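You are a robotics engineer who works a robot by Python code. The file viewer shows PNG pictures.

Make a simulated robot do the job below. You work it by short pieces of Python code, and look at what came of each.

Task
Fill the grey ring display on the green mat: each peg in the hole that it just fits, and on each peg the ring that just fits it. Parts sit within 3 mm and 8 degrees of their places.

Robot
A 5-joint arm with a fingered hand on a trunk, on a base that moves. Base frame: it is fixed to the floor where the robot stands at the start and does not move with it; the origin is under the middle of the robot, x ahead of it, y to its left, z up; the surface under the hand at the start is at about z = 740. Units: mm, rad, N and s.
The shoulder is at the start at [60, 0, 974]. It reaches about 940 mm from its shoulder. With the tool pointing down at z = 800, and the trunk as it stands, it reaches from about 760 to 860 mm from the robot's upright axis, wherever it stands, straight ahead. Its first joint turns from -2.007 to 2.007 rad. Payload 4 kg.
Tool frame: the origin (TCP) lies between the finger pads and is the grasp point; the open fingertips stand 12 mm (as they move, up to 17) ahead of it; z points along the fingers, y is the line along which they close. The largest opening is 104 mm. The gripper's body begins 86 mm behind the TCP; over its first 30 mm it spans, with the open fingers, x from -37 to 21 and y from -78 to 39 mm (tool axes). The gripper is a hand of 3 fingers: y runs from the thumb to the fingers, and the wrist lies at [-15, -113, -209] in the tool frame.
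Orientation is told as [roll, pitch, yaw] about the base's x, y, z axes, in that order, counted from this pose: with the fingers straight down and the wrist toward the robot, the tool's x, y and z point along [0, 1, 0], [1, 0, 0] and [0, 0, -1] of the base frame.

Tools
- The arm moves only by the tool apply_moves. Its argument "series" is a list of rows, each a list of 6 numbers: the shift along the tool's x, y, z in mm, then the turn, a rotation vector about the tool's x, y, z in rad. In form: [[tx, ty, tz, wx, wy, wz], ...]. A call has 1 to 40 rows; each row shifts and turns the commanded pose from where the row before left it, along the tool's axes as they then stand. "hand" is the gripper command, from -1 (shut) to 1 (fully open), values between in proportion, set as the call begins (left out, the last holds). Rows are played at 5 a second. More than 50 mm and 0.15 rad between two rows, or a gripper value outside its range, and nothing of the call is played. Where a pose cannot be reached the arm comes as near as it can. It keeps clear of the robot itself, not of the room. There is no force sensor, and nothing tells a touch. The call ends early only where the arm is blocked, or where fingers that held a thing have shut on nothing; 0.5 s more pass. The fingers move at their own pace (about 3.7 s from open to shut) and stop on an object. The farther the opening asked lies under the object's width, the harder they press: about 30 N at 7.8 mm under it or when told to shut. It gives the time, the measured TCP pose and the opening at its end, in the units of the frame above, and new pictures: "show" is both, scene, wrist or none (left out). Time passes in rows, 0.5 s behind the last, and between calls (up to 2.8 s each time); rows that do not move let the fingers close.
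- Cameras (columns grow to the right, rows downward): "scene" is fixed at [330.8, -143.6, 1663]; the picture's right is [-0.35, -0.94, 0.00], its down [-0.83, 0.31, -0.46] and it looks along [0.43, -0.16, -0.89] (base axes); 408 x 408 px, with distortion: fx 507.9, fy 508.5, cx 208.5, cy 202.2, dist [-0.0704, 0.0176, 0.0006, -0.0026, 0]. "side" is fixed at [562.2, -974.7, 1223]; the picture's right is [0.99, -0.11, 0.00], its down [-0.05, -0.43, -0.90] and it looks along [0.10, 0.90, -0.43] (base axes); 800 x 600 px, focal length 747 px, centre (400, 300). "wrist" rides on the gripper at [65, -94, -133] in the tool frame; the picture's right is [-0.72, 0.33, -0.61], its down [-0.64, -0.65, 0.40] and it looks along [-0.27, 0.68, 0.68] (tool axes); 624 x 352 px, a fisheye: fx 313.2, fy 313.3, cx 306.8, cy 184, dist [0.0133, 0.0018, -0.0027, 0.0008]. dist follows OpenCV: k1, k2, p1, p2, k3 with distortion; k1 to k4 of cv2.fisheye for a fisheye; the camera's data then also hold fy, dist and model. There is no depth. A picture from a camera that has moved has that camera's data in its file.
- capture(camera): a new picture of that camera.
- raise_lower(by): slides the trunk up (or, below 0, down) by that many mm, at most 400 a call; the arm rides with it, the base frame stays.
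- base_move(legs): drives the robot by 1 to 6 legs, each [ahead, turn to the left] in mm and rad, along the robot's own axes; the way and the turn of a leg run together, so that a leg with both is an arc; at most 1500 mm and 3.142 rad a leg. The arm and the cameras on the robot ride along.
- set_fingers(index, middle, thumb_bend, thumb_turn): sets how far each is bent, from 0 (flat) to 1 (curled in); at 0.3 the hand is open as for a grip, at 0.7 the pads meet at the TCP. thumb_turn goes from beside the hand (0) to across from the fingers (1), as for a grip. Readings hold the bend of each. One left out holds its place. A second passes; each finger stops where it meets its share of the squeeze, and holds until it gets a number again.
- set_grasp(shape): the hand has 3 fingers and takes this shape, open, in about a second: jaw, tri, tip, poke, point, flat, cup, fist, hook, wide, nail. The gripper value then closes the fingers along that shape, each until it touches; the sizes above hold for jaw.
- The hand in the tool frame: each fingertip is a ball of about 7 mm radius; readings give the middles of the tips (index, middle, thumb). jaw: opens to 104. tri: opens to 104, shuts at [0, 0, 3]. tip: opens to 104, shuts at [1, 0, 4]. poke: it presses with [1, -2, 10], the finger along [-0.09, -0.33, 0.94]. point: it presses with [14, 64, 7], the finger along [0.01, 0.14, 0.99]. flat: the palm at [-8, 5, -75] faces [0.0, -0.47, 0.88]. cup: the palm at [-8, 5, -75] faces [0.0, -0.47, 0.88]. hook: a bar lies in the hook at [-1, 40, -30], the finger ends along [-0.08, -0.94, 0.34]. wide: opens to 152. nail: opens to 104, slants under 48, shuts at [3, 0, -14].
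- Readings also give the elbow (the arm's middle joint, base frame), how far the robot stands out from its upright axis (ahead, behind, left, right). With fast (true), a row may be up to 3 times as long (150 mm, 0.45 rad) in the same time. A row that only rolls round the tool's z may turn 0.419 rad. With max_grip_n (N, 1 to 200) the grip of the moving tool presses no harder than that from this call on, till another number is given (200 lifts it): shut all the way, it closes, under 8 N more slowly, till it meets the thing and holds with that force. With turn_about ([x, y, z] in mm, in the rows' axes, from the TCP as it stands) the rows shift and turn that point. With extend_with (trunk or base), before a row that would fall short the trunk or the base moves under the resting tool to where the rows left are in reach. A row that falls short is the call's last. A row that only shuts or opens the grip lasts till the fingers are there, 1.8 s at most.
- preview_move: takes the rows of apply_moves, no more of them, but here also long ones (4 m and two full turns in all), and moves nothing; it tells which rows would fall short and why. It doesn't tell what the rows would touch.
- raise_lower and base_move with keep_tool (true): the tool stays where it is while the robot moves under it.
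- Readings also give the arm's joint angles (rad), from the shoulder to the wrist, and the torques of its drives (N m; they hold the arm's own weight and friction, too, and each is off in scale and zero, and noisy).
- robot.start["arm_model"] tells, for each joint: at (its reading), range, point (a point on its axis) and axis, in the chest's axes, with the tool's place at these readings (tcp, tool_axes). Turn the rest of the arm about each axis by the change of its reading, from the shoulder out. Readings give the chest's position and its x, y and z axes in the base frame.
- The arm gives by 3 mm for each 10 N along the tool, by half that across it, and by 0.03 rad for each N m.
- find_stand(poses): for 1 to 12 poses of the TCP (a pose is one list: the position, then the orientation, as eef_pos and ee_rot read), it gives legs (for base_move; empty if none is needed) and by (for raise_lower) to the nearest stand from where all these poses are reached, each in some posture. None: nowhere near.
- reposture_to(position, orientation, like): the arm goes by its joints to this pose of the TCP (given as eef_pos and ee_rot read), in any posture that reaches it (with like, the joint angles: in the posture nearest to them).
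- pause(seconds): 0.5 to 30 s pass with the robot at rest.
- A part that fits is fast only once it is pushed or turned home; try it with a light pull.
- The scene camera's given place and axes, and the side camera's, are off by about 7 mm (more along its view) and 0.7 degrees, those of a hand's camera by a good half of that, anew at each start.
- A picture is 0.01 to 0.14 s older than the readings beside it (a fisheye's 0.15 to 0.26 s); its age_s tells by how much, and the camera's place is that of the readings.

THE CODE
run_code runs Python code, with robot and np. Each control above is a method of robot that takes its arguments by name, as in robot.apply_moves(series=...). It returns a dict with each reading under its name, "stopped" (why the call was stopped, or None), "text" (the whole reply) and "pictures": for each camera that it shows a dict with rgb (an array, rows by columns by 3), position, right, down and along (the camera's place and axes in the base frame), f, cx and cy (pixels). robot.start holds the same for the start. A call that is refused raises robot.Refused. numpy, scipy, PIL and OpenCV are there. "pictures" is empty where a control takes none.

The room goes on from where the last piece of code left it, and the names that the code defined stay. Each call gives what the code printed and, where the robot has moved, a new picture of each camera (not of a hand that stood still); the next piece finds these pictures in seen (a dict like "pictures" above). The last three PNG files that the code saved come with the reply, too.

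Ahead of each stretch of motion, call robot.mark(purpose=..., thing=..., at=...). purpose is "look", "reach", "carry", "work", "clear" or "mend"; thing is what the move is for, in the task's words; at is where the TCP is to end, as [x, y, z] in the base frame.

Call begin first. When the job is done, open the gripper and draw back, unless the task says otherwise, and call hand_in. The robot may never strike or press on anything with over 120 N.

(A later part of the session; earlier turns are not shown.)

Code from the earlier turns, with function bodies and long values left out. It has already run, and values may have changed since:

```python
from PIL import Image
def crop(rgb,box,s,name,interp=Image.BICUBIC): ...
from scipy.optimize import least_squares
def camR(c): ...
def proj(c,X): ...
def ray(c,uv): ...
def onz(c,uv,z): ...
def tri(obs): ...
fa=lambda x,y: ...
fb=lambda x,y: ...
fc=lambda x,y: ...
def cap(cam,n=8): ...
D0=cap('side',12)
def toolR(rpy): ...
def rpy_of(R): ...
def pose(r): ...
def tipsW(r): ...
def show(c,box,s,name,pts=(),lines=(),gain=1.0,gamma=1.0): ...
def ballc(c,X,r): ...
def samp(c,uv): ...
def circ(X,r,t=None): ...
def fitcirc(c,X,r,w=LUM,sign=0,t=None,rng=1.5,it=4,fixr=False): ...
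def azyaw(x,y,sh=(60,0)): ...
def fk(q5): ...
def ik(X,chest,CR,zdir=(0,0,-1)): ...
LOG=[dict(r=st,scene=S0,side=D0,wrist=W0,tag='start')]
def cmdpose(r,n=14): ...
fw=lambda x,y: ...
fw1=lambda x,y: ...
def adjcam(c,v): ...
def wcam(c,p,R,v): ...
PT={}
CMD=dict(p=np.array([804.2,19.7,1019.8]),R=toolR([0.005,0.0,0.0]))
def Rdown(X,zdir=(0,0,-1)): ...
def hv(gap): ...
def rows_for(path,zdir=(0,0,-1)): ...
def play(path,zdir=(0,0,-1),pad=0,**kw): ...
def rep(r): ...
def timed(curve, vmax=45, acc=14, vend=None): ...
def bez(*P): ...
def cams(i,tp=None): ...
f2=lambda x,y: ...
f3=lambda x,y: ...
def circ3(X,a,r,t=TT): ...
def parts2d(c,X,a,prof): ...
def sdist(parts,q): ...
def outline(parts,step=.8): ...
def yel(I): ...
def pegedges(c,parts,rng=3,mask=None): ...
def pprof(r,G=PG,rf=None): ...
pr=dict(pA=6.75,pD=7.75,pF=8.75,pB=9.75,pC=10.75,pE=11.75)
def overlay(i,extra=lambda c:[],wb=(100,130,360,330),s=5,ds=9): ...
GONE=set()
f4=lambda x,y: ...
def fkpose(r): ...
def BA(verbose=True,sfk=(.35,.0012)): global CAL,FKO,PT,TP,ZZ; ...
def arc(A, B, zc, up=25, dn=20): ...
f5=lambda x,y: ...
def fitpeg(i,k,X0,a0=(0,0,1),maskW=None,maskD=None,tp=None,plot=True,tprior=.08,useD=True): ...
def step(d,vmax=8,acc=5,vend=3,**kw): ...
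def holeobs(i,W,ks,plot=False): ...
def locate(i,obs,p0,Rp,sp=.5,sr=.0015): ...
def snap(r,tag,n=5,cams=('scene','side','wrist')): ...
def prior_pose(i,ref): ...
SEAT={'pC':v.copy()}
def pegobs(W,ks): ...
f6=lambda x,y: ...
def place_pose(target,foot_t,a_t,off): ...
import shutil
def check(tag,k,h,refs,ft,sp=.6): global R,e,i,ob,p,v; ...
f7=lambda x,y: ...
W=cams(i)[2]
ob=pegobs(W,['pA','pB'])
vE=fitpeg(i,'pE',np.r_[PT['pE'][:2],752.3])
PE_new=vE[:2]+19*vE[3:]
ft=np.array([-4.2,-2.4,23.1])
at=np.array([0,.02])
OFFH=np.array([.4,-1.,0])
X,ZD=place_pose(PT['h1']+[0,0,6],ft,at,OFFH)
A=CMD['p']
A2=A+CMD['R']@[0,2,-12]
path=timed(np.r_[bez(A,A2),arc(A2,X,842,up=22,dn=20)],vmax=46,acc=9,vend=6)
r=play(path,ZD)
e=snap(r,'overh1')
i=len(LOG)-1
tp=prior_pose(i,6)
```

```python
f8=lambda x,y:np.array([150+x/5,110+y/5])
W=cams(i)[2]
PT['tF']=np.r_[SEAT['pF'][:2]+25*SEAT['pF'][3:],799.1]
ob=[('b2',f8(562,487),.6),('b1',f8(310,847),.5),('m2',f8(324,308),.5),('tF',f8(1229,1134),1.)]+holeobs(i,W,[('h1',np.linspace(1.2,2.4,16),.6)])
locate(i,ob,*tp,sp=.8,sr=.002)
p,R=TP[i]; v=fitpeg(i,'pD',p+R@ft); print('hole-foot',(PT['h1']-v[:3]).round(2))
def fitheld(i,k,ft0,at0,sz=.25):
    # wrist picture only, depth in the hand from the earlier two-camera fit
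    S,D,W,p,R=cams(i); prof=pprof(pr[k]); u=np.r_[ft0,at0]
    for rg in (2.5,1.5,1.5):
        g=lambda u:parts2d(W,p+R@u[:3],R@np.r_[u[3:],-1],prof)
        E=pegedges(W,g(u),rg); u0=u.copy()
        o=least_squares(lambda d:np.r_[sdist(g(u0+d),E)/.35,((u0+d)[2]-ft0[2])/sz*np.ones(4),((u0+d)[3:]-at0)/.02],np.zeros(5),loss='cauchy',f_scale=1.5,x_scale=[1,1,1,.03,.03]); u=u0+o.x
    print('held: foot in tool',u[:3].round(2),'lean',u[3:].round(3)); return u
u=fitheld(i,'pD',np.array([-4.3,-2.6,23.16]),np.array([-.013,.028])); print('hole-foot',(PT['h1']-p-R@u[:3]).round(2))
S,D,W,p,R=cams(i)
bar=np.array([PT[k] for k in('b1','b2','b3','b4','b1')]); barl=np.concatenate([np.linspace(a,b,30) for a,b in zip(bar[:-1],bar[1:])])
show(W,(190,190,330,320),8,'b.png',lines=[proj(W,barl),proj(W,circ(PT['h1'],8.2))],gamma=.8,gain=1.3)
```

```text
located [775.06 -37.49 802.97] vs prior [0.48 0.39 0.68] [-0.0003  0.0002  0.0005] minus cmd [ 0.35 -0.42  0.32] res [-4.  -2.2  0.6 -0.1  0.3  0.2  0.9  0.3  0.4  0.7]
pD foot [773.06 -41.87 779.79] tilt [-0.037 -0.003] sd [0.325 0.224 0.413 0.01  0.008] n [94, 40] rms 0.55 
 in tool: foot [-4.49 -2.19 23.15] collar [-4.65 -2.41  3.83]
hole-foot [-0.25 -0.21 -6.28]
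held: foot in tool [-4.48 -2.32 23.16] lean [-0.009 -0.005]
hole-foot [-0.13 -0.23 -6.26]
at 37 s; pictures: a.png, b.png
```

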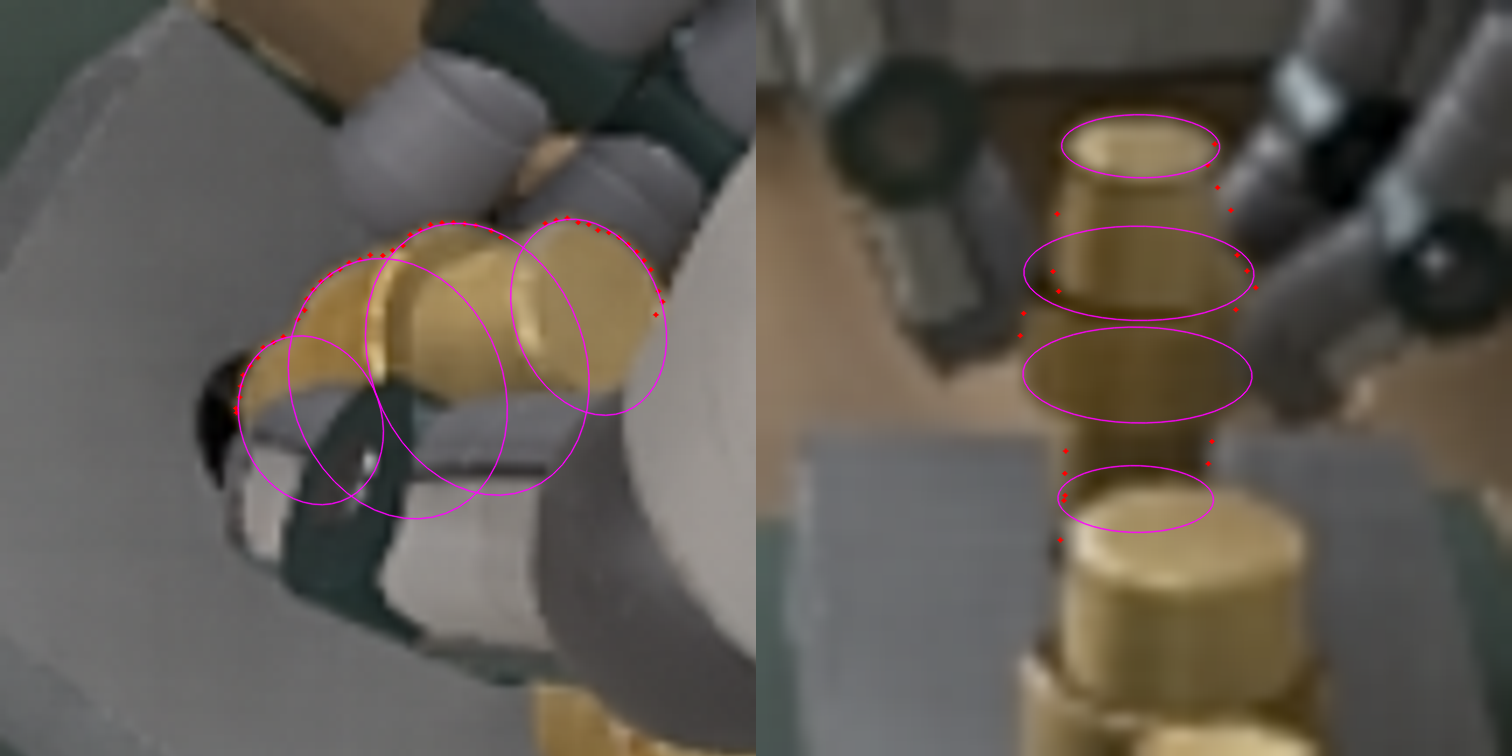

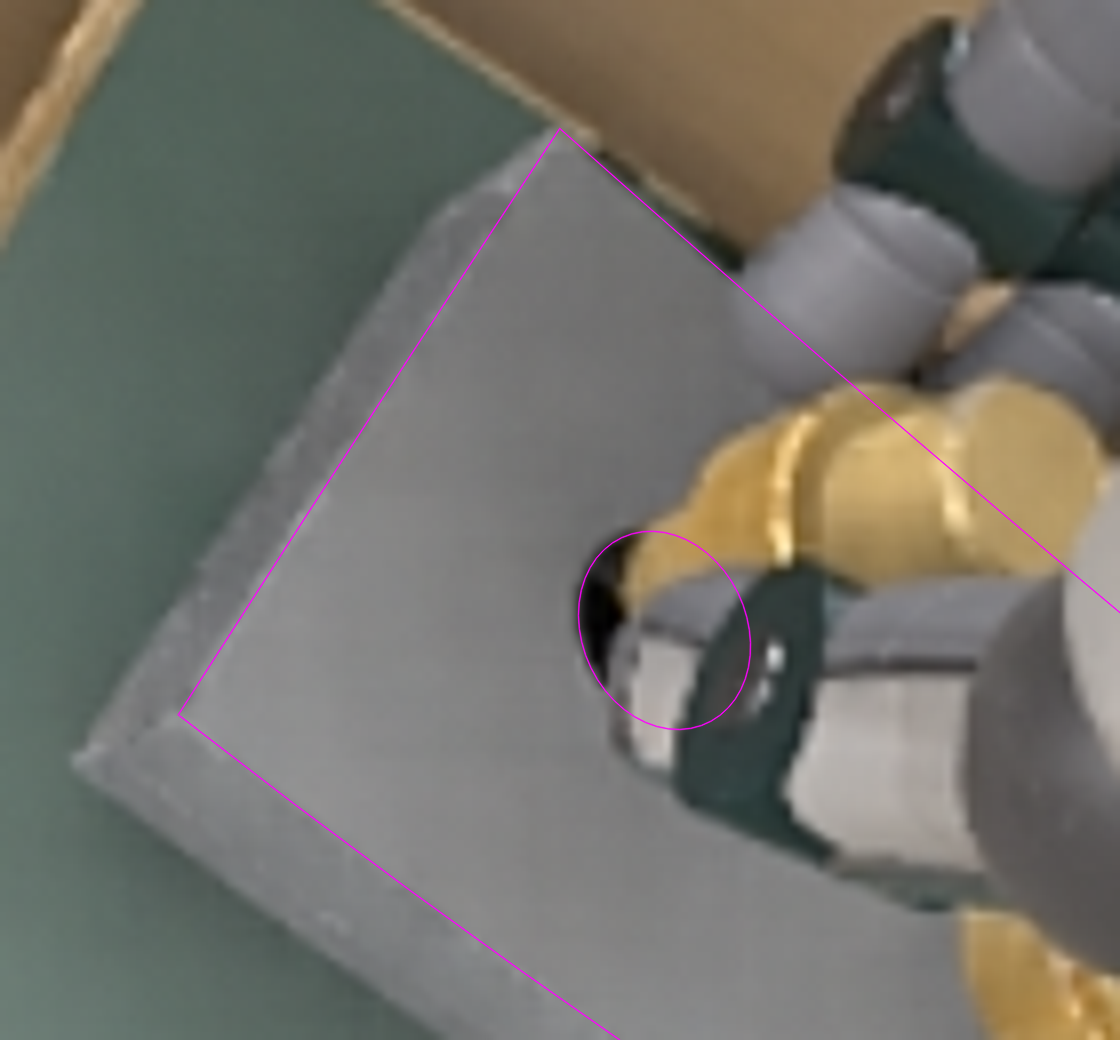

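```python
def check2(tag,k,h,ft):
    global i,v,p,R,e
    e=snap(r,tag,cams=('side','wrist')); i=len(LOG)-1
    TP[i]=prior_pose(i,i-1); p,R=TP[i]; v=fitpeg(i,k,p+R@ft); print('hole-foot',(PT[h]-v[:3]).round(2))
ft=u[:3]
r=step([0,-.15,-9.5],vmax=3.5,acc=3,vend=3,zdir=ZD)
check2('enterh1','pD','h1',ft); fitheld(i,'pD',ft,u[3:])
```

```text
t 37.8 stopped None cmd [774.7 -37.2 793.1] [-0.    -0.02  -0.087] 
 meas [774.4, -37.6, 793.2] [-0.001, -0.019, -0.084] fk [774.  -36.2 791.7] [-0.002 -0.02  -0.084] chest [121.2, 0.0, 972.8] 
 gap 15.5 [[5.7, 11.5, 2.7], [-12.6, 13.6, 4.6], [1.0, -17.2, 3.1]] 
 q [0.086, 0.567, 1.85, 0.059, -0.003] tq [-0.07, -13.34, 0.74, -5.09, 0.07, -1.18, 0.09]
pD foot [773.73 -42.34 769.25] tilt [-0.025 -0.036] sd [0.43  0.384 0.423 0.015 0.016] n [84, 32] rms 0.65 
 in tool: foot [-4.76 -1.53 24.2 ] collar [-5.52 -1.48  4.9 ]
hole-foot [-0.92  0.27  4.25]
held: foot in tool [-4.79 -1.56 23.14] lean [-0.018 -0.024]
at 38 s; pictures: scene, wrist, side, a.png
```

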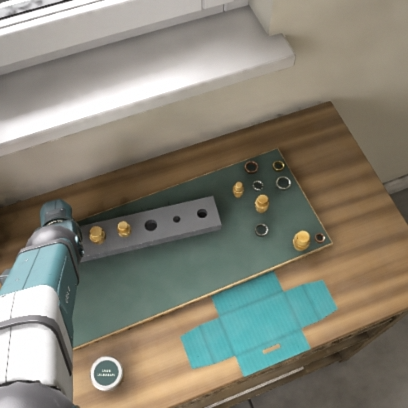

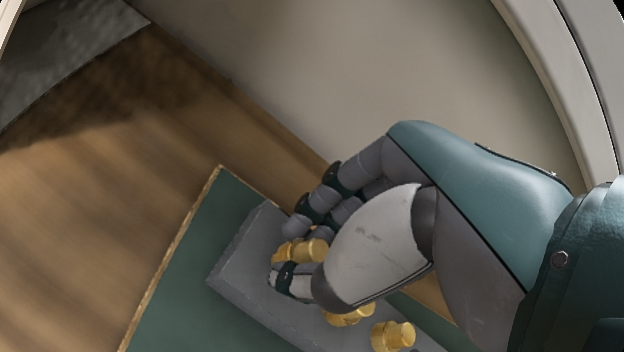

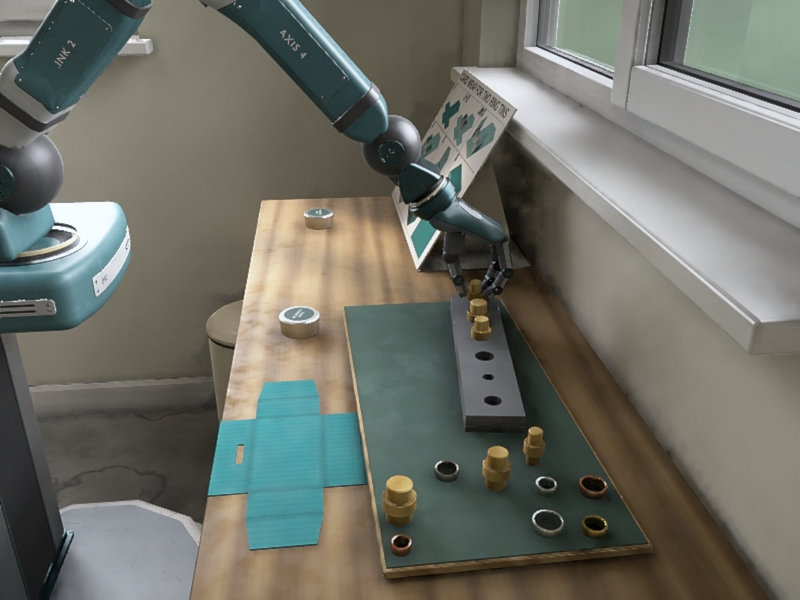

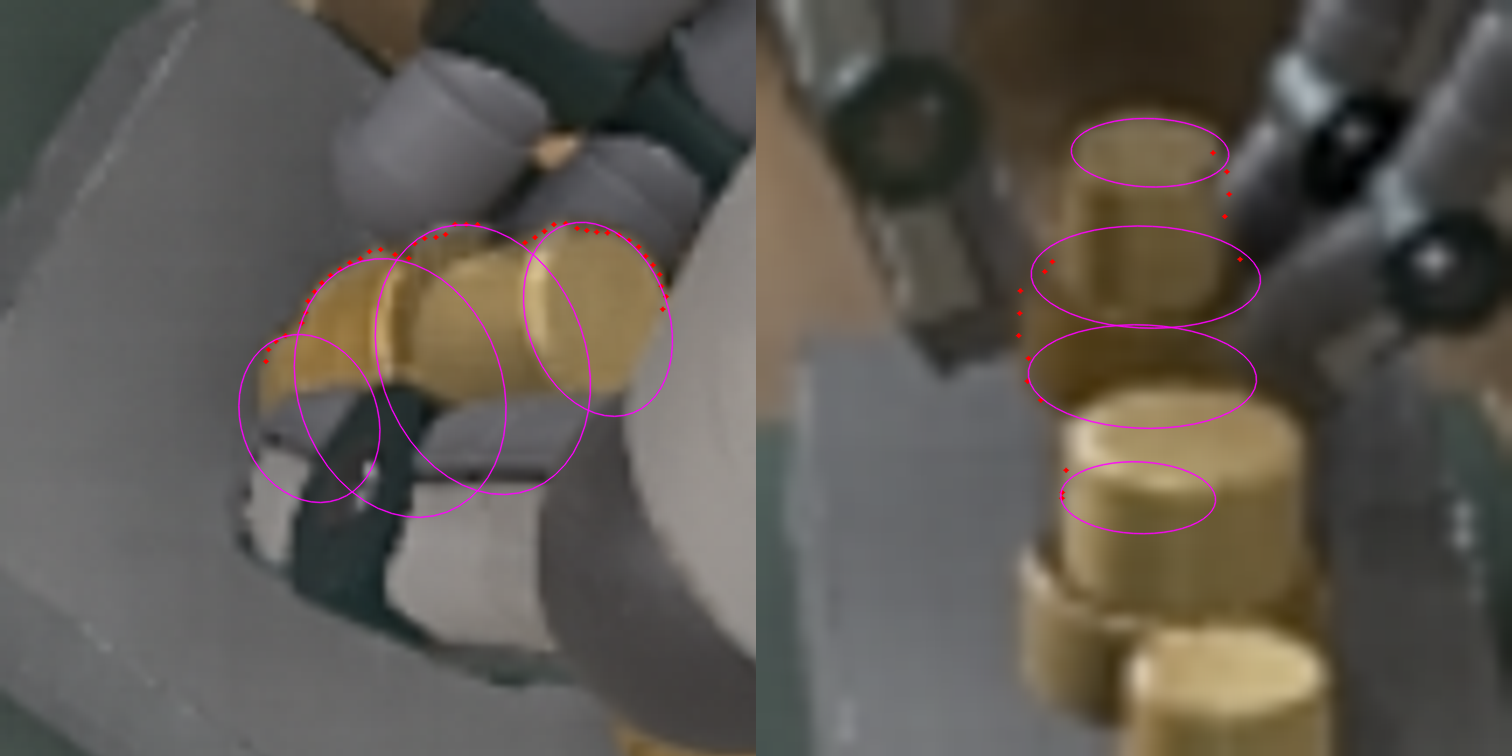

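```python
r=step([.7,.3,-5.7],vmax=3.5,acc=3,vend=3,zdir=ZD)
robot.mark(purpose='clear',thing='15 mm peg',at=[float(CMD['p'][0]),float(CMD['p'][1]),830])
r=robot.apply_moves(series=[[0.]*6],hand=hv(36)); rep(r)
check2('relh1','pD','h1',ft+[0,0,4])
```

```text
t 38.8 stopped None cmd [775.4 -36.9 787.4] [-0.    -0.02  -0.087] 
 meas [775.9, -37.4, 786.2] [-0.001, -0.017, -0.084] fk [774.8 -36.2 786.7] [-0.001 -0.019 -0.084] chest [121.0, 0.1, 972.8] 
 gap 15.8 [[5.7, 11.5, 2.7], [-11.7, 14.2, 4.3], [1.0, -17.2, 3.1]] 
 q [0.086, 0.579, 1.847, 0.051, -0.002] tq [0.04, -13.51, 0.78, -4.86, 0.08, -1.34, 0.09]
t 40.1 stopped None cmd [775.4 -36.9 787.4] [-0.    -0.02  -0.087] 
 meas [776.2, -37.5, 785.7] [-0.001, -0.019, -0.084] fk [774.8 -36.3 785.7] [-0.002 -0.019 -0.084] chest [121.2, 0.0, 972.8] 
 gap 35.0 [[6.0, 24.9, 4.0], [-10.8, 25.2, 4.3], [-0.2, -26.1, 2.0]] 
 q [0.086, 0.581, 1.847, 0.049, -0.003] tq [-0.19, -13.74, 0.88, -4.65, 0.08, -1.03, 0.13]
pD foot [774.05 -42.35 760.34] tilt [-0.007 -0.014] sd [0.355 0.321 0.482 0.018 0.017] n [120, 25] rms 0.54 
 in tool: foot [-5.09 -1.96 27.4 ] collar [-5.4  -1.59  8.1 ]
hole-foot [-1.24  0.27 13.17]
at 40 s; pictures: scene, wrist, side, a.png
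```

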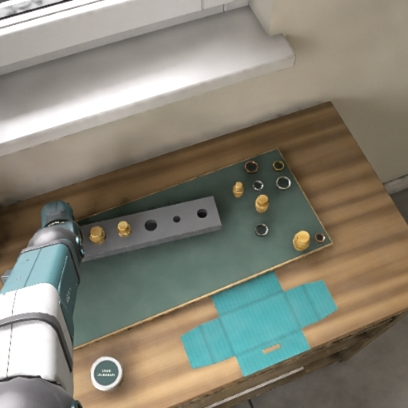

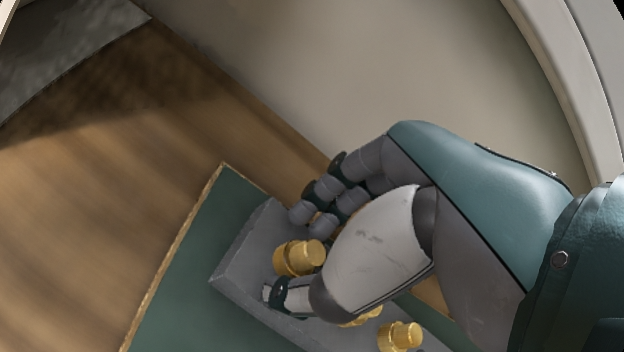

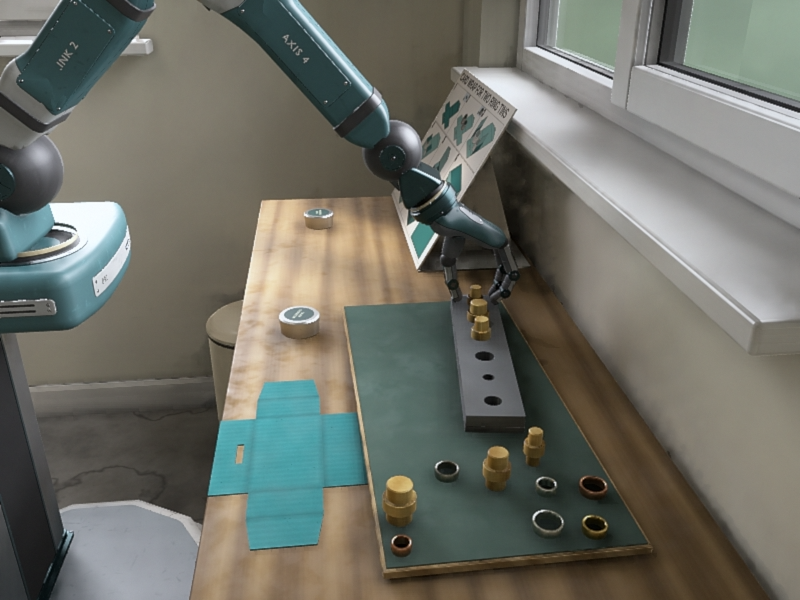

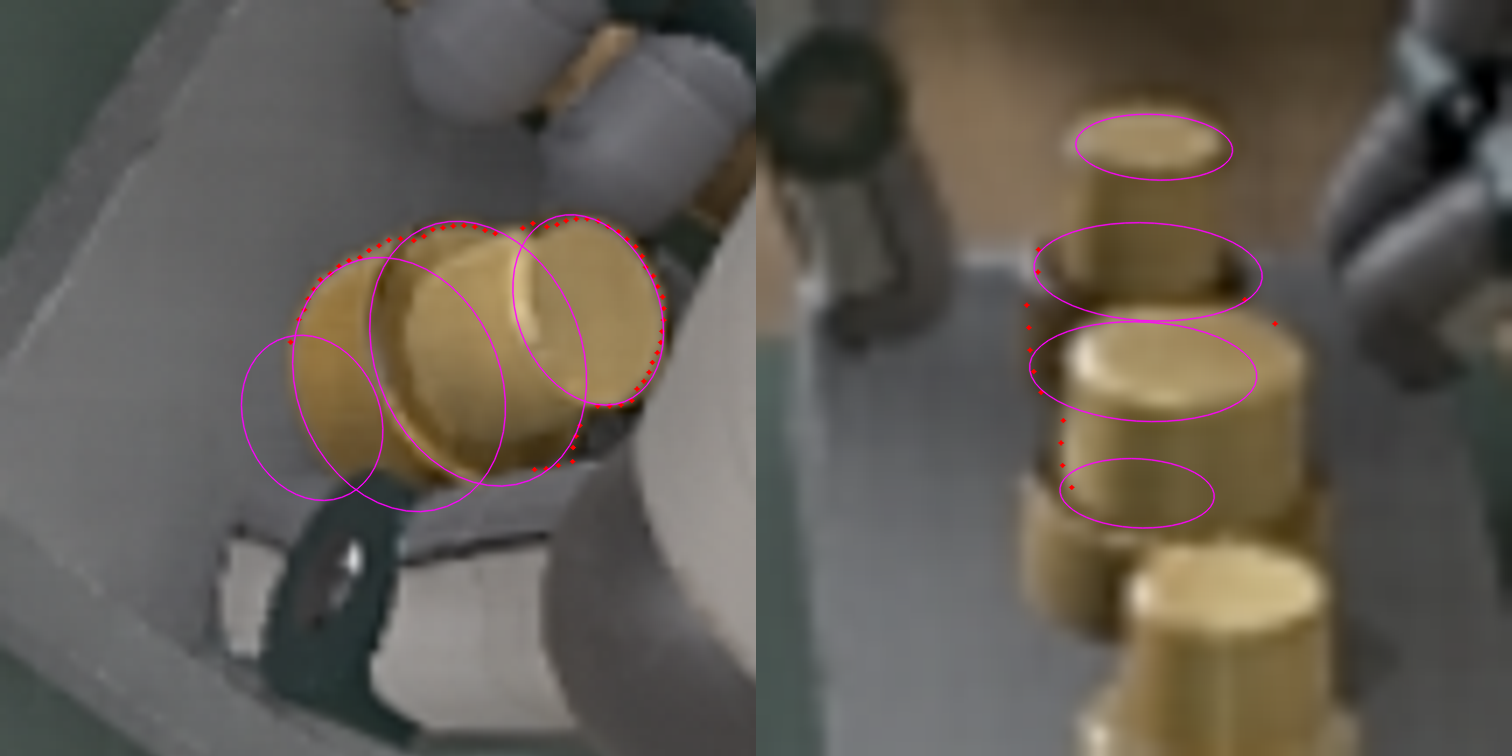

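```python
SEAT['pD']=v.copy()
PT['pE']=np.r_[PE_new,ZZ['peg']]
GO=np.array([-3.3,-.5,0]); OFFP=np.array([1.,-.1,0])
X=np.r_[PT['pE'][:2],777.6]; X=X-Rdown(X)@GO-OFFP
robot.mark(purpose='reach',thing='23 mm peg',at=[float(a) for a in X])
path=timed(arc(CMD['p'],X,836,up=18,dn=22),vmax=46,acc=11,vend=6); print(len(path))
r=play(path,hand=hv(46))
e=snap(r,'atE'); i=len(LOG)-1
TP[i]=(CMD['p']+OFFP,CMD['R']); W=cams(i)[2]
ob=pegobs(W,['pA','pB','pE'])
locate(i,ob,*TP[i],sp=.8,sr=.002)
p,R=TP[i]; Xp=onz(cams(i)[2],ob[-1][1],ZZ['peg'])[0]; print(Xp,PT['pE'],'collar in tool',R.T@(Xp-[0,0,19.2]-p))
overlay(i,wb=(180,170,380,352),s=4,ds=7)
```

```text
17
t 43.8 stopped None cmd [ 622.2 -439.1  777.6] [ 0.     0.    -0.807] 
 meas [622.3, -438.8, 776.2] [0.0, 0.0, -0.805] fk [ 623.3 -438.7  776.8] [ 0.001 -0.002 -0.807] chest [121.2, -0.1, 972.8] 
 gap 43.2 [[5.3, 30.0, 4.0], [-11.2, 29.4, 3.1], [-1.2, -30.3, 2.9]] 
 q [0.805, 0.663, 1.721, 0.11, 0.002] tq [0.27, -14.91, 0.74, -4.96, 0.08, -1.17, 0.05]
located [ 623.26 -438.37  777.23] vs prior [ 0.07  0.87 -0.37] [ 0.001  -0.0029 -0.0027] minus cmd [ 1.07  0.77 -0.37] res [ 0.3 -0.8  0.8 -0.  -1.6  0.7]
[ 620.51621833 -441.6052372   790.75036855] [ 620.44912065 -441.14938339  790.75036855] collar in tool [-4.23590499  0.44592905  5.66403448]
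at 44 s; pictures: scene, wrist, side, a.png, b.png
```

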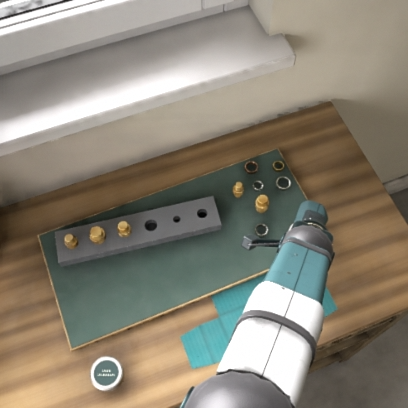

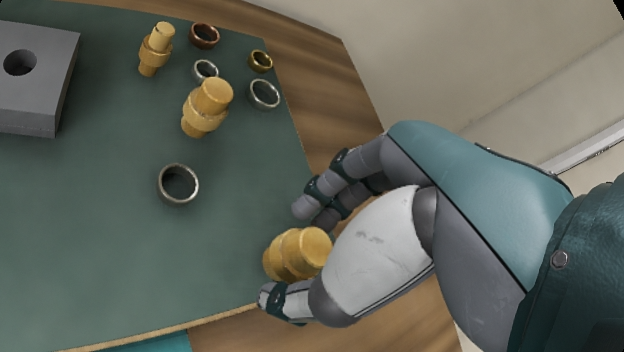

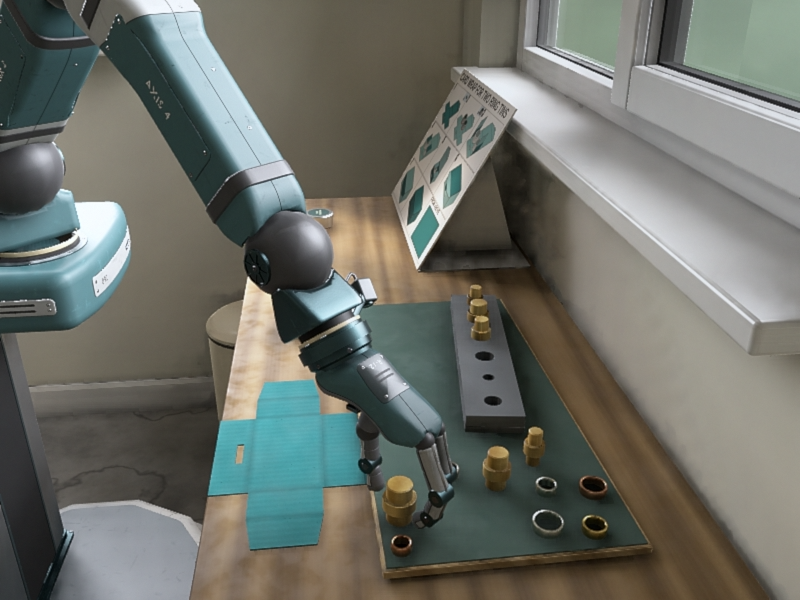

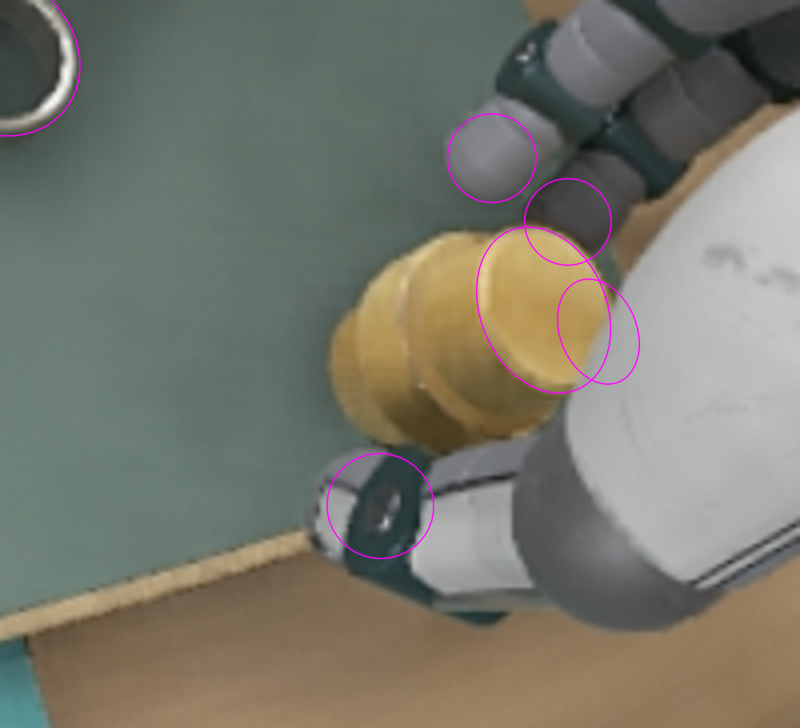

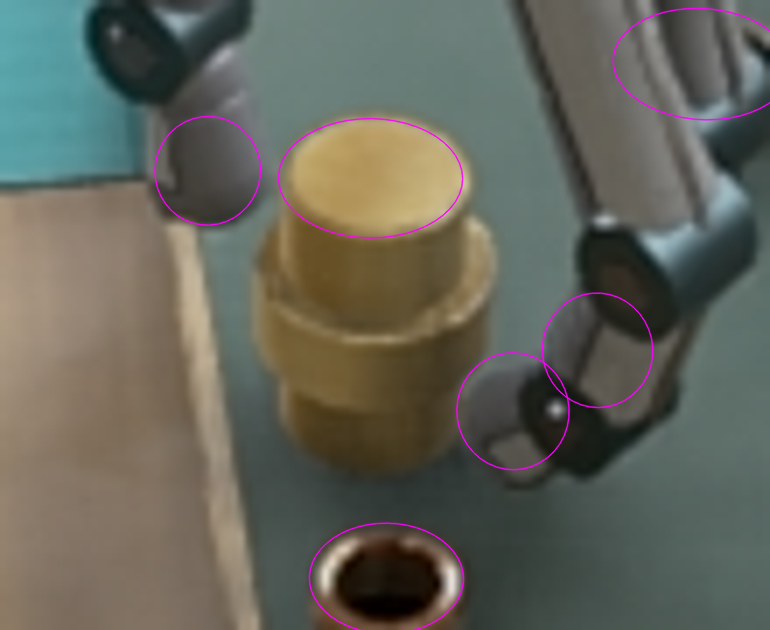

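```python
r=robot.apply_moves(series=[[0.]*6],hand=-1,max_grip_n=7); rep(r)
e=snap(r,'gripE',cams=('side','wrist')); i=len(LOG)-1
TP[i]=prior_pose(i,i-1); W=cams(i)[2]
ob=pegobs(W,['pA','pB'])+holeobs(i,W,[('h6',None,.3)]); locate(i,ob,*TP[i],sp=.6,sr=.002)
v=fitpeg(i,'pE',np.r_[PT['pE'][:2],753.3])
```

```text
t 45.5 stopped None cmd [ 622.2 -439.1  777.6] [ 0.     0.    -0.807] 
 meas [623.8, -438.9, 777.8] [0.0, -0.002, -0.805] fk [ 623.  -438.3  777.2] [ 0.001 -0.002 -0.807] chest [121.2, 0.0, 972.8] 
 gap 22.4 [[6.6, 18.0, 4.9], [-10.5, 18.8, 4.9], [0.2, -19.7, 3.5]] 
 q [0.805, 0.661, 1.723, 0.11, 0.002] tq [0.23, -14.37, 1.03, -5.04, 0.08, -1.07, 0.12]
located [ 622.37 -438.75  776.57] vs prior [-0.89 -0.38 -0.66] [ 0.0005  0.0005 -0.0009] minus cmd [ 0.18  0.39 -1.03] res [ 0.1  0.6  0.   0.6 -0.1 -0.4]
pE foot [ 619.91 -440.93  753.36] tilt [ 0.002 -0.012] sd [0.17  0.187 0.101 0.007 0.009] n [133, 139] rms 0.55 
 in tool: foot [-3.35 -0.13 23.2 ] collar [-3.43  0.08  3.9 ]
at 46 s; pictures: scene, wrist, side, a.png
```

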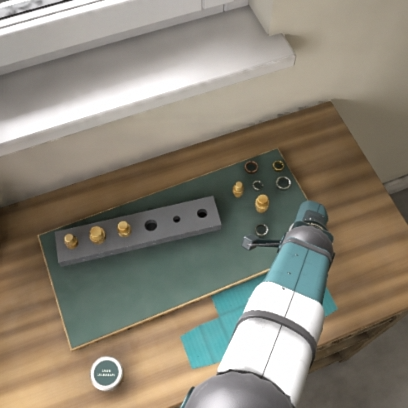

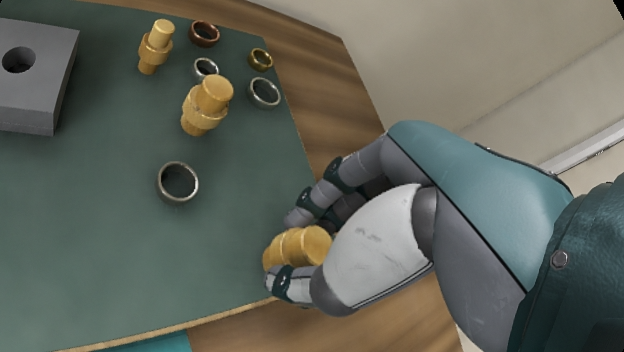

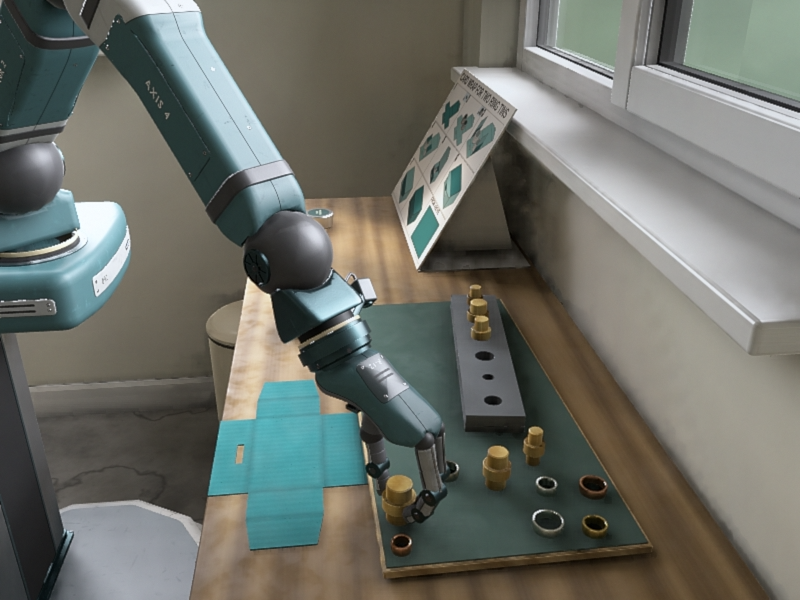

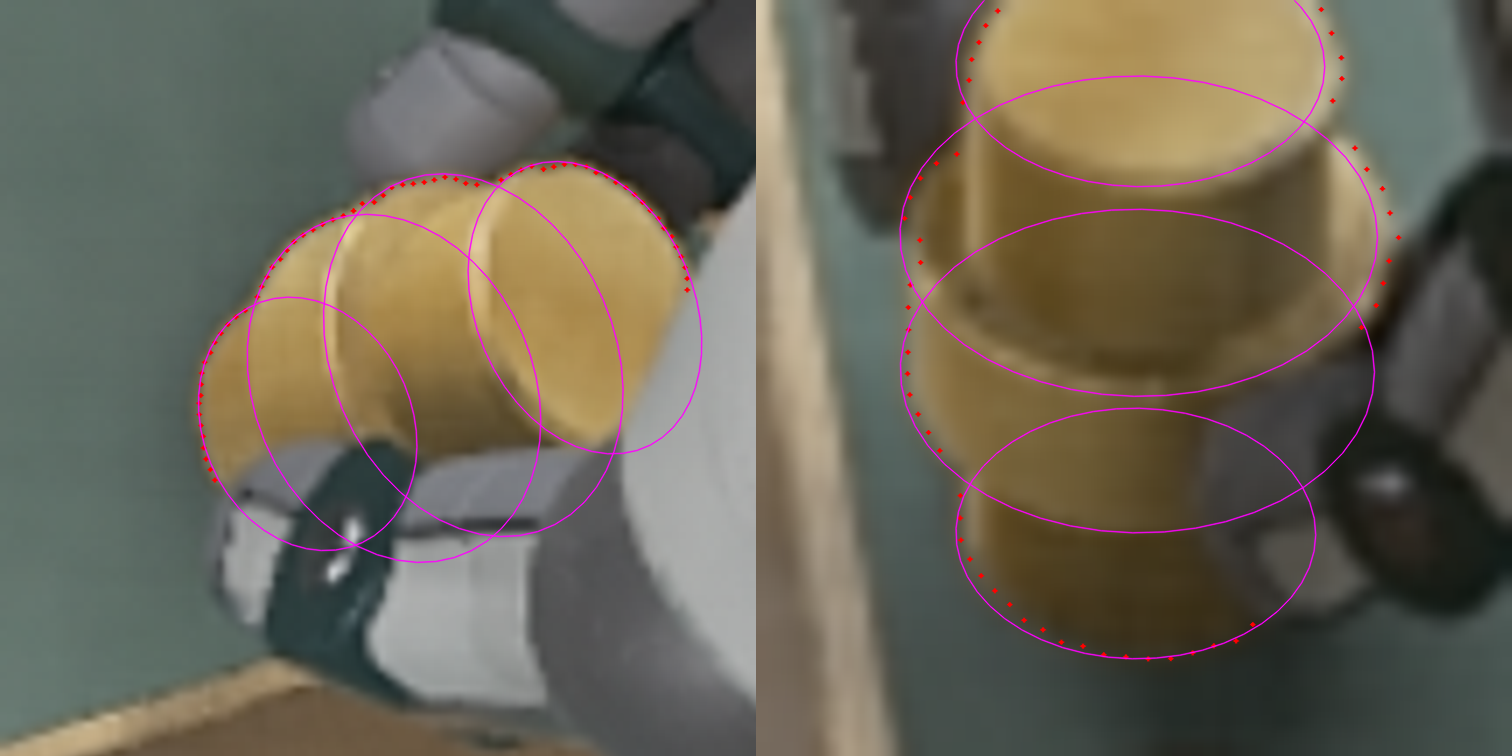

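```python
HOLE=dict(pD='h1',pC='h2',pF='h3',pE='h4',pA='h5',pB='h6'); ZF=760.5
def seatobs(W,ks,sg=.6):
    out=[]
    for k in ks:
        v=np.r_[PT[HOLE[k]][:2],ZF]; prof=pprof(pr[k])[1:]
        for rg in (3,2,1.5):
            E=pegedges(W,parts2d(W,v,[0,0,1],prof),rg)
            o=least_squares(lambda d:sdist(parts2d(W,v+np.r_[d,0],[0,0,1],prof),E)/.35,np.zeros(2),loss='cauchy',f_scale=1.5); v[:2]+=o.x
        n='t'+k[1]; PT.setdefault(n,np.r_[PT[HOLE[k]][:2],ZF+38.5]); out.append((n,proj(W,v+[0,0,38.5])[0],sg))
    return out
ft=np.array([-3.5,-.2,23.2]); OFFH=np.array([.6,-1.1,0])
X,ZD=place_pose(PT['h4']+[0,0,6],ft,[0,0],OFFH)
robot.mark(purpose='carry',thing='23 mm peg',at=[float(X[0]),float(X[1]),787])
path=timed(arc(CMD['p'],X,830,up=22,dn=18),vmax=45,acc=10,vend=6); print(len(path))
r=play(path,ZD); GONE.add('pE')
e=snap(r,'overh4'); i=len(LOG)-1
tp=(CMD['p']+OFFH,prior_pose(i,6)[1]); W=cams(i,tp)[2]
PT.pop('tF')
ob=holeobs(i,W,[('h6',None,.3),('h4',np.linspace(1.,2.9,20),.4)])+seatobs(W,['pD','pC','pF'])
locate(i,ob,*tp,sp=.8,sr=.002)
p,R=TP[i]; v=fitpeg(i,'pE',p+R@ft); print('hole-foot',(PT['h4']-v[:3]).round(2))
u=fitheld(i,'pE',ft,np.zeros(2)); print('hole-foot',(PT['h4']-p-R@u[:3]).round(2))
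shutil.copy('a.png','c.png'); overlay(i,wb=(40,100,440,352),s=3,ds=7)
```

```text
14
t 48.6 stopped None cmd [ 754.9 -186.1  802.7] [ 0.     0.    -0.338] 
 meas [754.7, -185.8, 802.2] [0.0, 0.002, -0.34] fk [ 755.3 -185.5  802.5] [-0.001  0.001 -0.335] chest [121.3, 0.0, 972.8] 
 gap 23.2 [[6.6, 18.0, 4.9], [-10.5, 18.8, 4.9], [0.3, -20.0, 2.7]] 
 q [0.337, 0.572, 1.792, 0.133, -0.002] tq [0.17, -14.25, 0.89, -5.26, 0.08, -1.2, 0.1]
located [ 755.03 -186.31  804.18] vs prior [-0.44  0.89  1.48] [0.0009 0.0002 0.0005] minus cmd [ 0.16 -0.21  1.48] res [ 0.2 -0.6 -0.6  1.5 -1.1 -1.2  0.3  0.5  0.7 -0.5]
pE foot [ 753.67 -189.63  780.44] tilt [ 0.006 -0.046] sd [0.17  0.161 0.188 0.008 0.01 ] n [133, 86] rms 0.55 
 in tool: foot [-3.6  -0.31 23.74] collar [-4.38  0.18  4.44]
hole-foot [ 0.45 -0.81 -6.94]
held: foot in tool [-3.45 -0.5  23.17] lean [-0.034  0.016]
hole-foot [ 0.59 -1.01 -7.51]
at 49 s; pictures: scene, wrist, side, c.png, a.png, b.png
```

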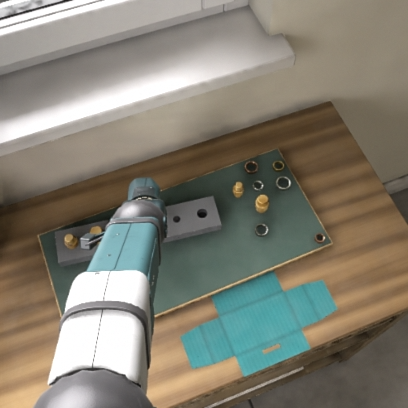

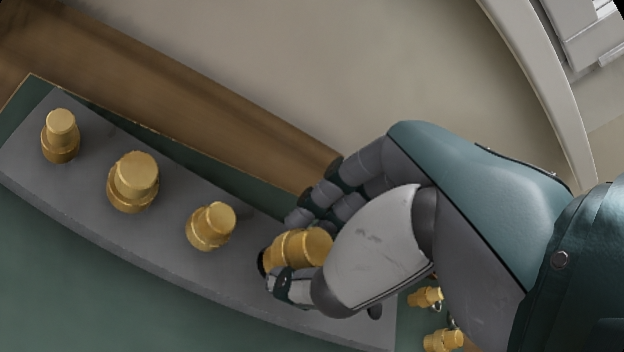

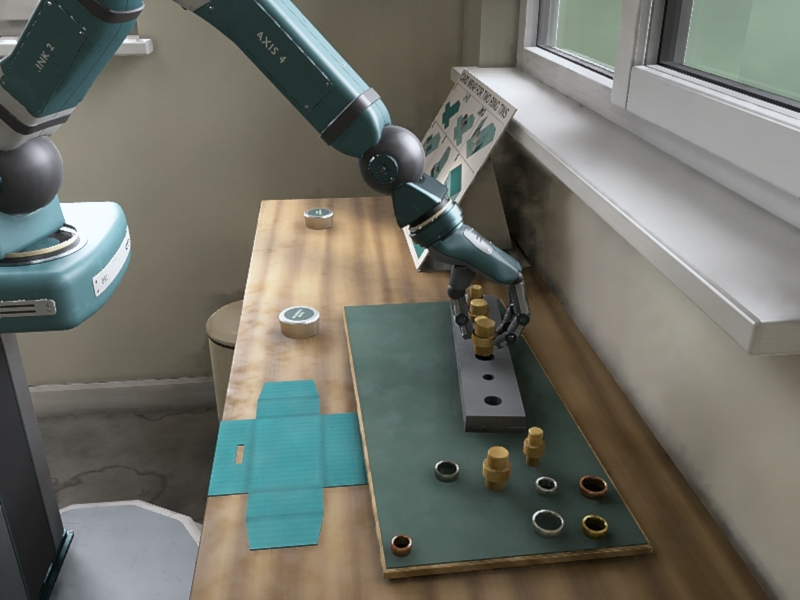

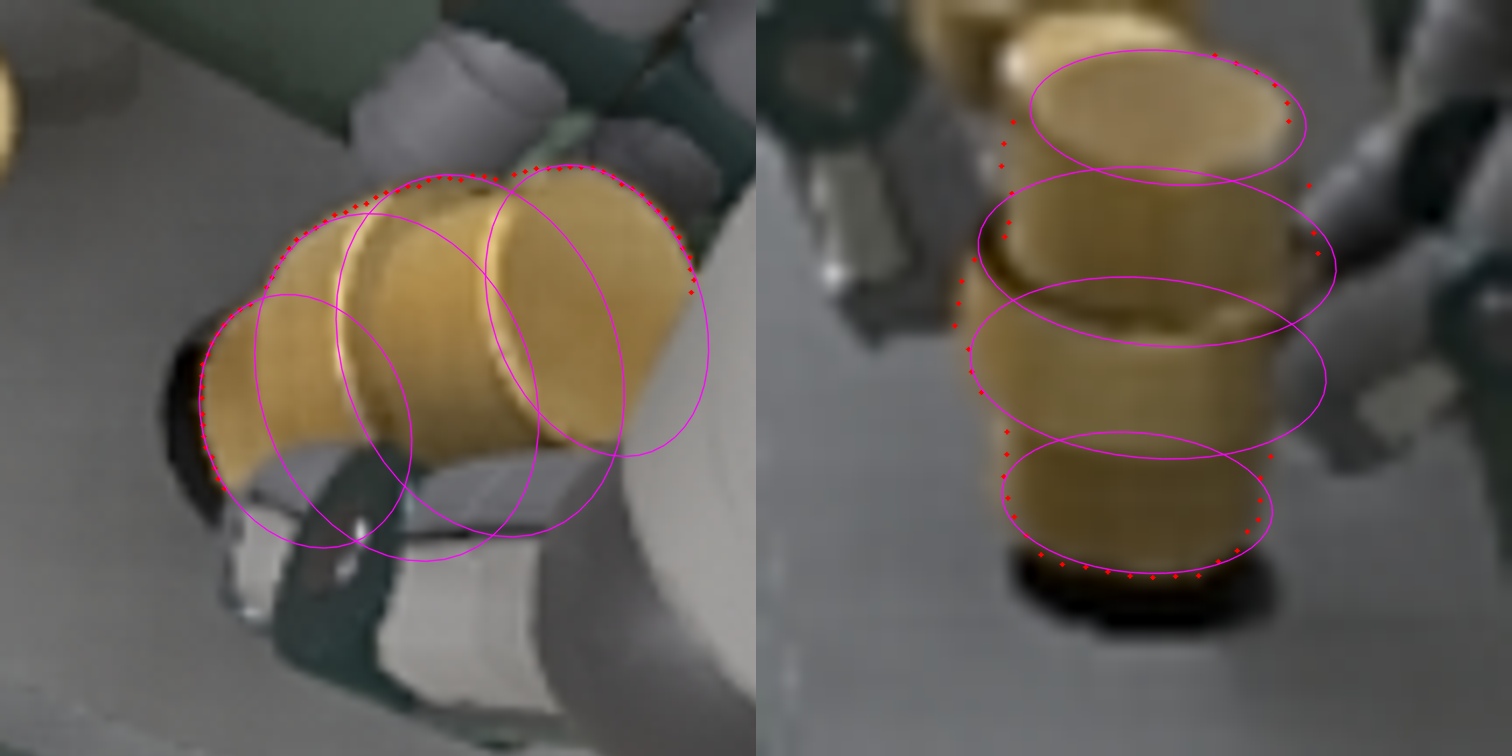

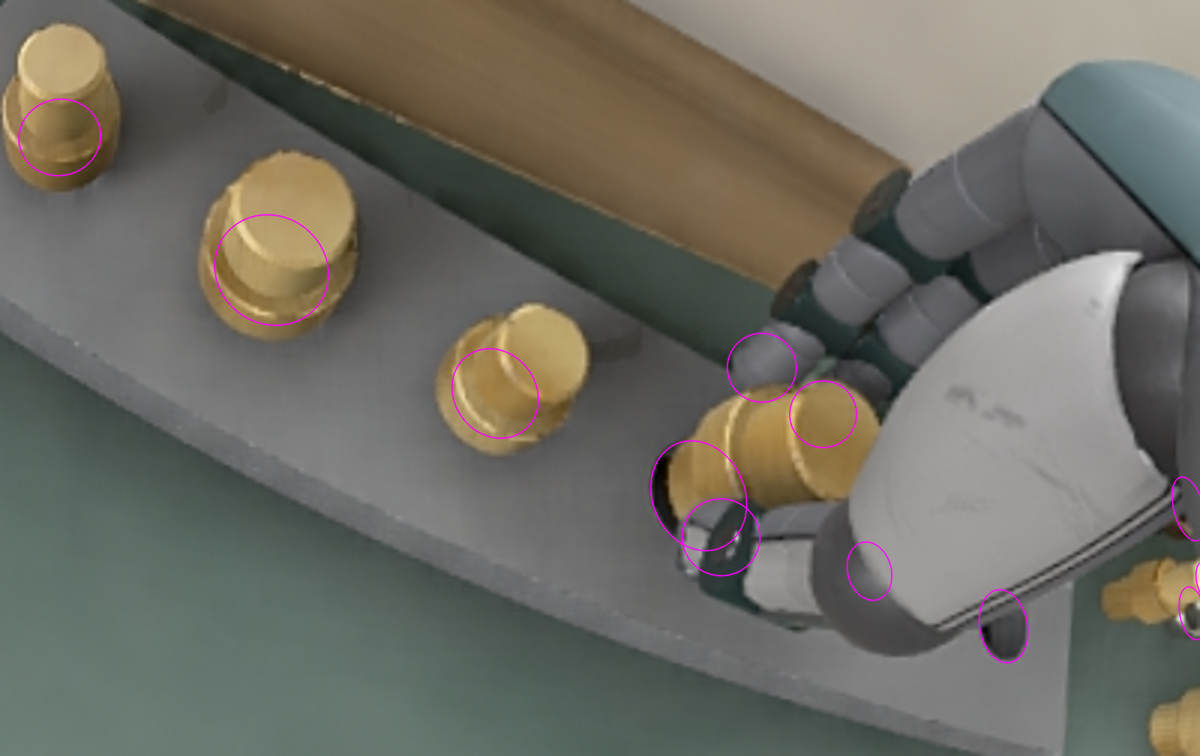

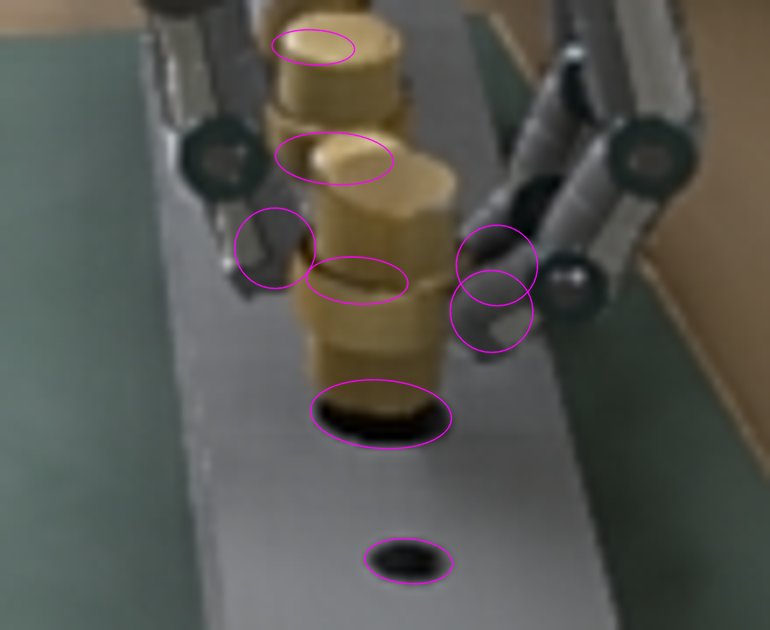

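```python
import matplotlib
```

```text
Traceback (most recent call last):
  File "code40", line 2, in <module>
    import matplotlib
ModuleNotFoundError: No module named 'matplotlib'
at 49 s; pictures: none, as the robot has not moved
```

```python
def rectify(c,X0,rad,name=None,w=22,z0=-8,z1=48,s=14,gain=1.3):
    d=X0-np.array(c['position']); d[2]=0; d/=np.linalg.norm(d); ux=np.array([d[1],-d[0],0])
    xs=np.arange(-w*s,w*s+1)/s; zs=np.arange(z1*s,z0*s,-1)/s
    G=X0+xs[None,:,None]*ux+zs[:,None,None]*np.array([0,0,1.])
    im=np.clip(samp(c,proj(c,G.reshape(-1,3)).reshape(len(zs),len(xs),2))*gain,0,255).astype(np.uint8).copy()
    for x in rad:
        for sg in(-1,1): im[::4,int(round((w+sg*x)*s))]=(255,0,255)
    if name: Image.fromarray(im).save(name)
    return im
S,D,W,p,R=cams(i)
a=rectify(D,PT['h4'],[11.75,15.35]); b=rectify(adjcam(D0,CAL['side']),PT['h4'],[12.25]); c=rectify(W,PT['h4'],[11.75,15.35],z0=-20,z1=36)
Image.fromarray(np.concatenate([a,b,c],1)).save('a.png')
```

```text
at 49 s; pictures: a.png
```

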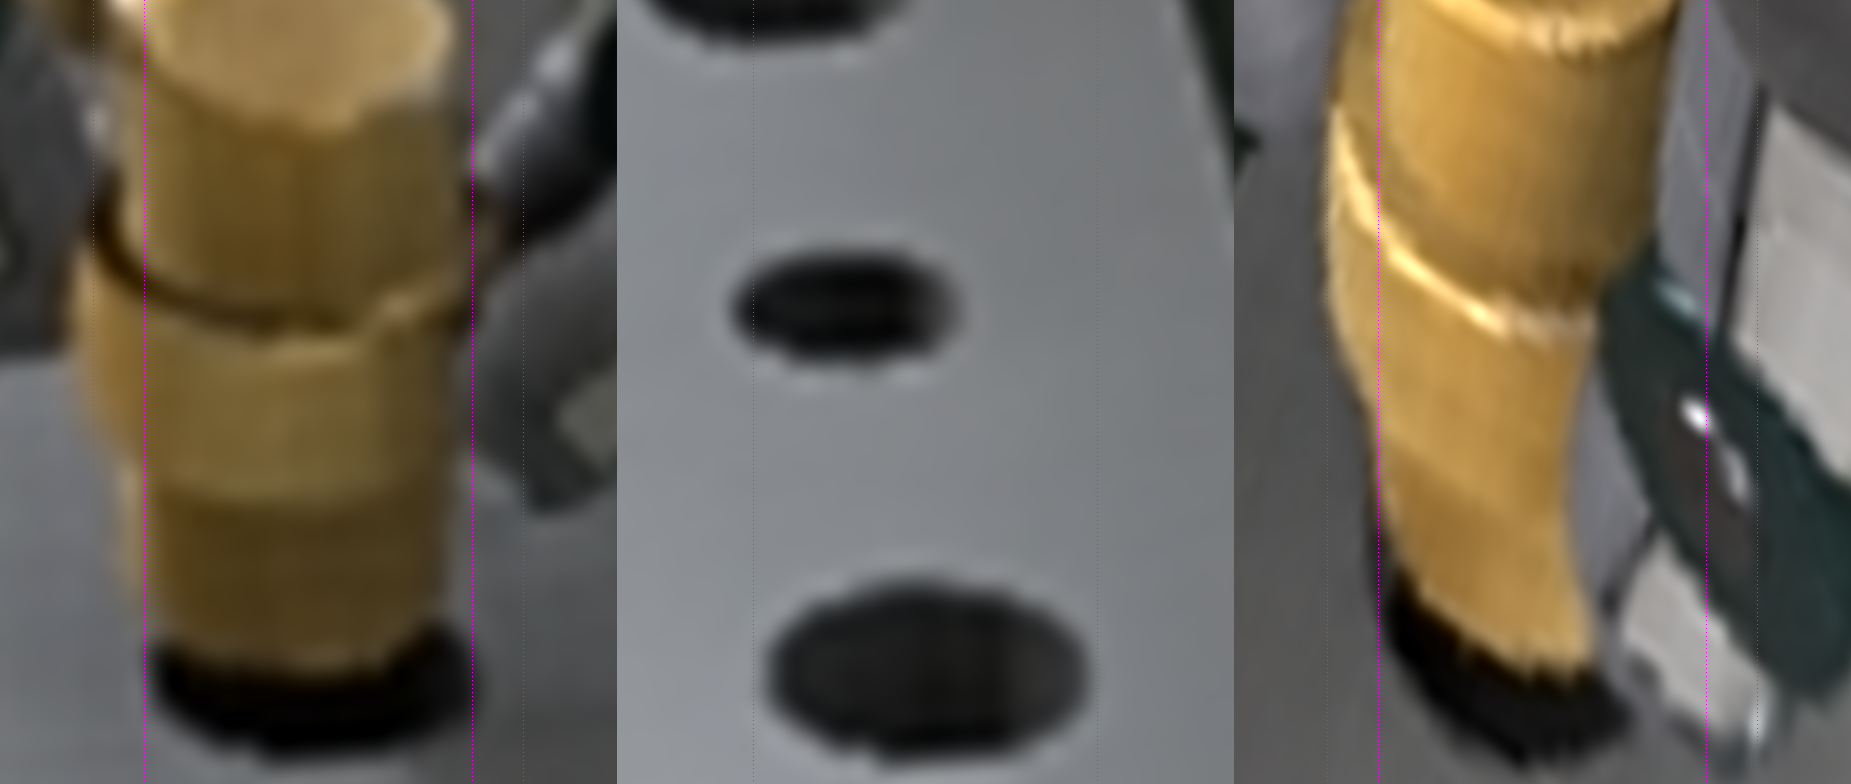

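```python
old=LOG[i]
e=snap(r,'overh4b',cams=('side','wrist')); i=len(LOG)-1
for c in('side','wrist'): print(c,old[c]['age_s'],e[c]['age_s'],np.abs(old[c]['f32']-e[c]['f32']).mean(),np.abs(old[c]['f32']-e[c]['f32']).max())
print(robot.capture(camera='wrist')['text'])
tp=(CMD['p']+OFFH,prior_pose(i,6)[1]); W=cams(i,tp)[2]
ob=holeobs(i,W,[('h4',np.linspace(1.,2.9,20),.4)])+seatobs(W,['pD','pC','pF'])
locate(i,ob,*tp,sp=.8,sr=.002)
S,D,W,p,R=cams(i)
a=rectify(D,PT['h4'],[11.75,15.35]); c=rectify(W,PT['h4'],[11.75,15.35],z0=-20,z1=36)
Image.fromarray(np.concatenate([a,c],1)).save('a.png')
```

```text
side 0.129 0.129 0.380239 2.6000004
wrist 0.216 0.216 6.5149117 15.600006
taken
located [ 754.9  -186.3   804.15] vs prior [-0.57  0.91  1.45] [ 0.0014  0.0002 -0.0005] minus cmd [ 0.03 -0.19  1.45] res [-0.4  1.  -1.2 -1.1  0.4  0.4  0.8 -0.7]
at 49 s; pictures: a.png
```

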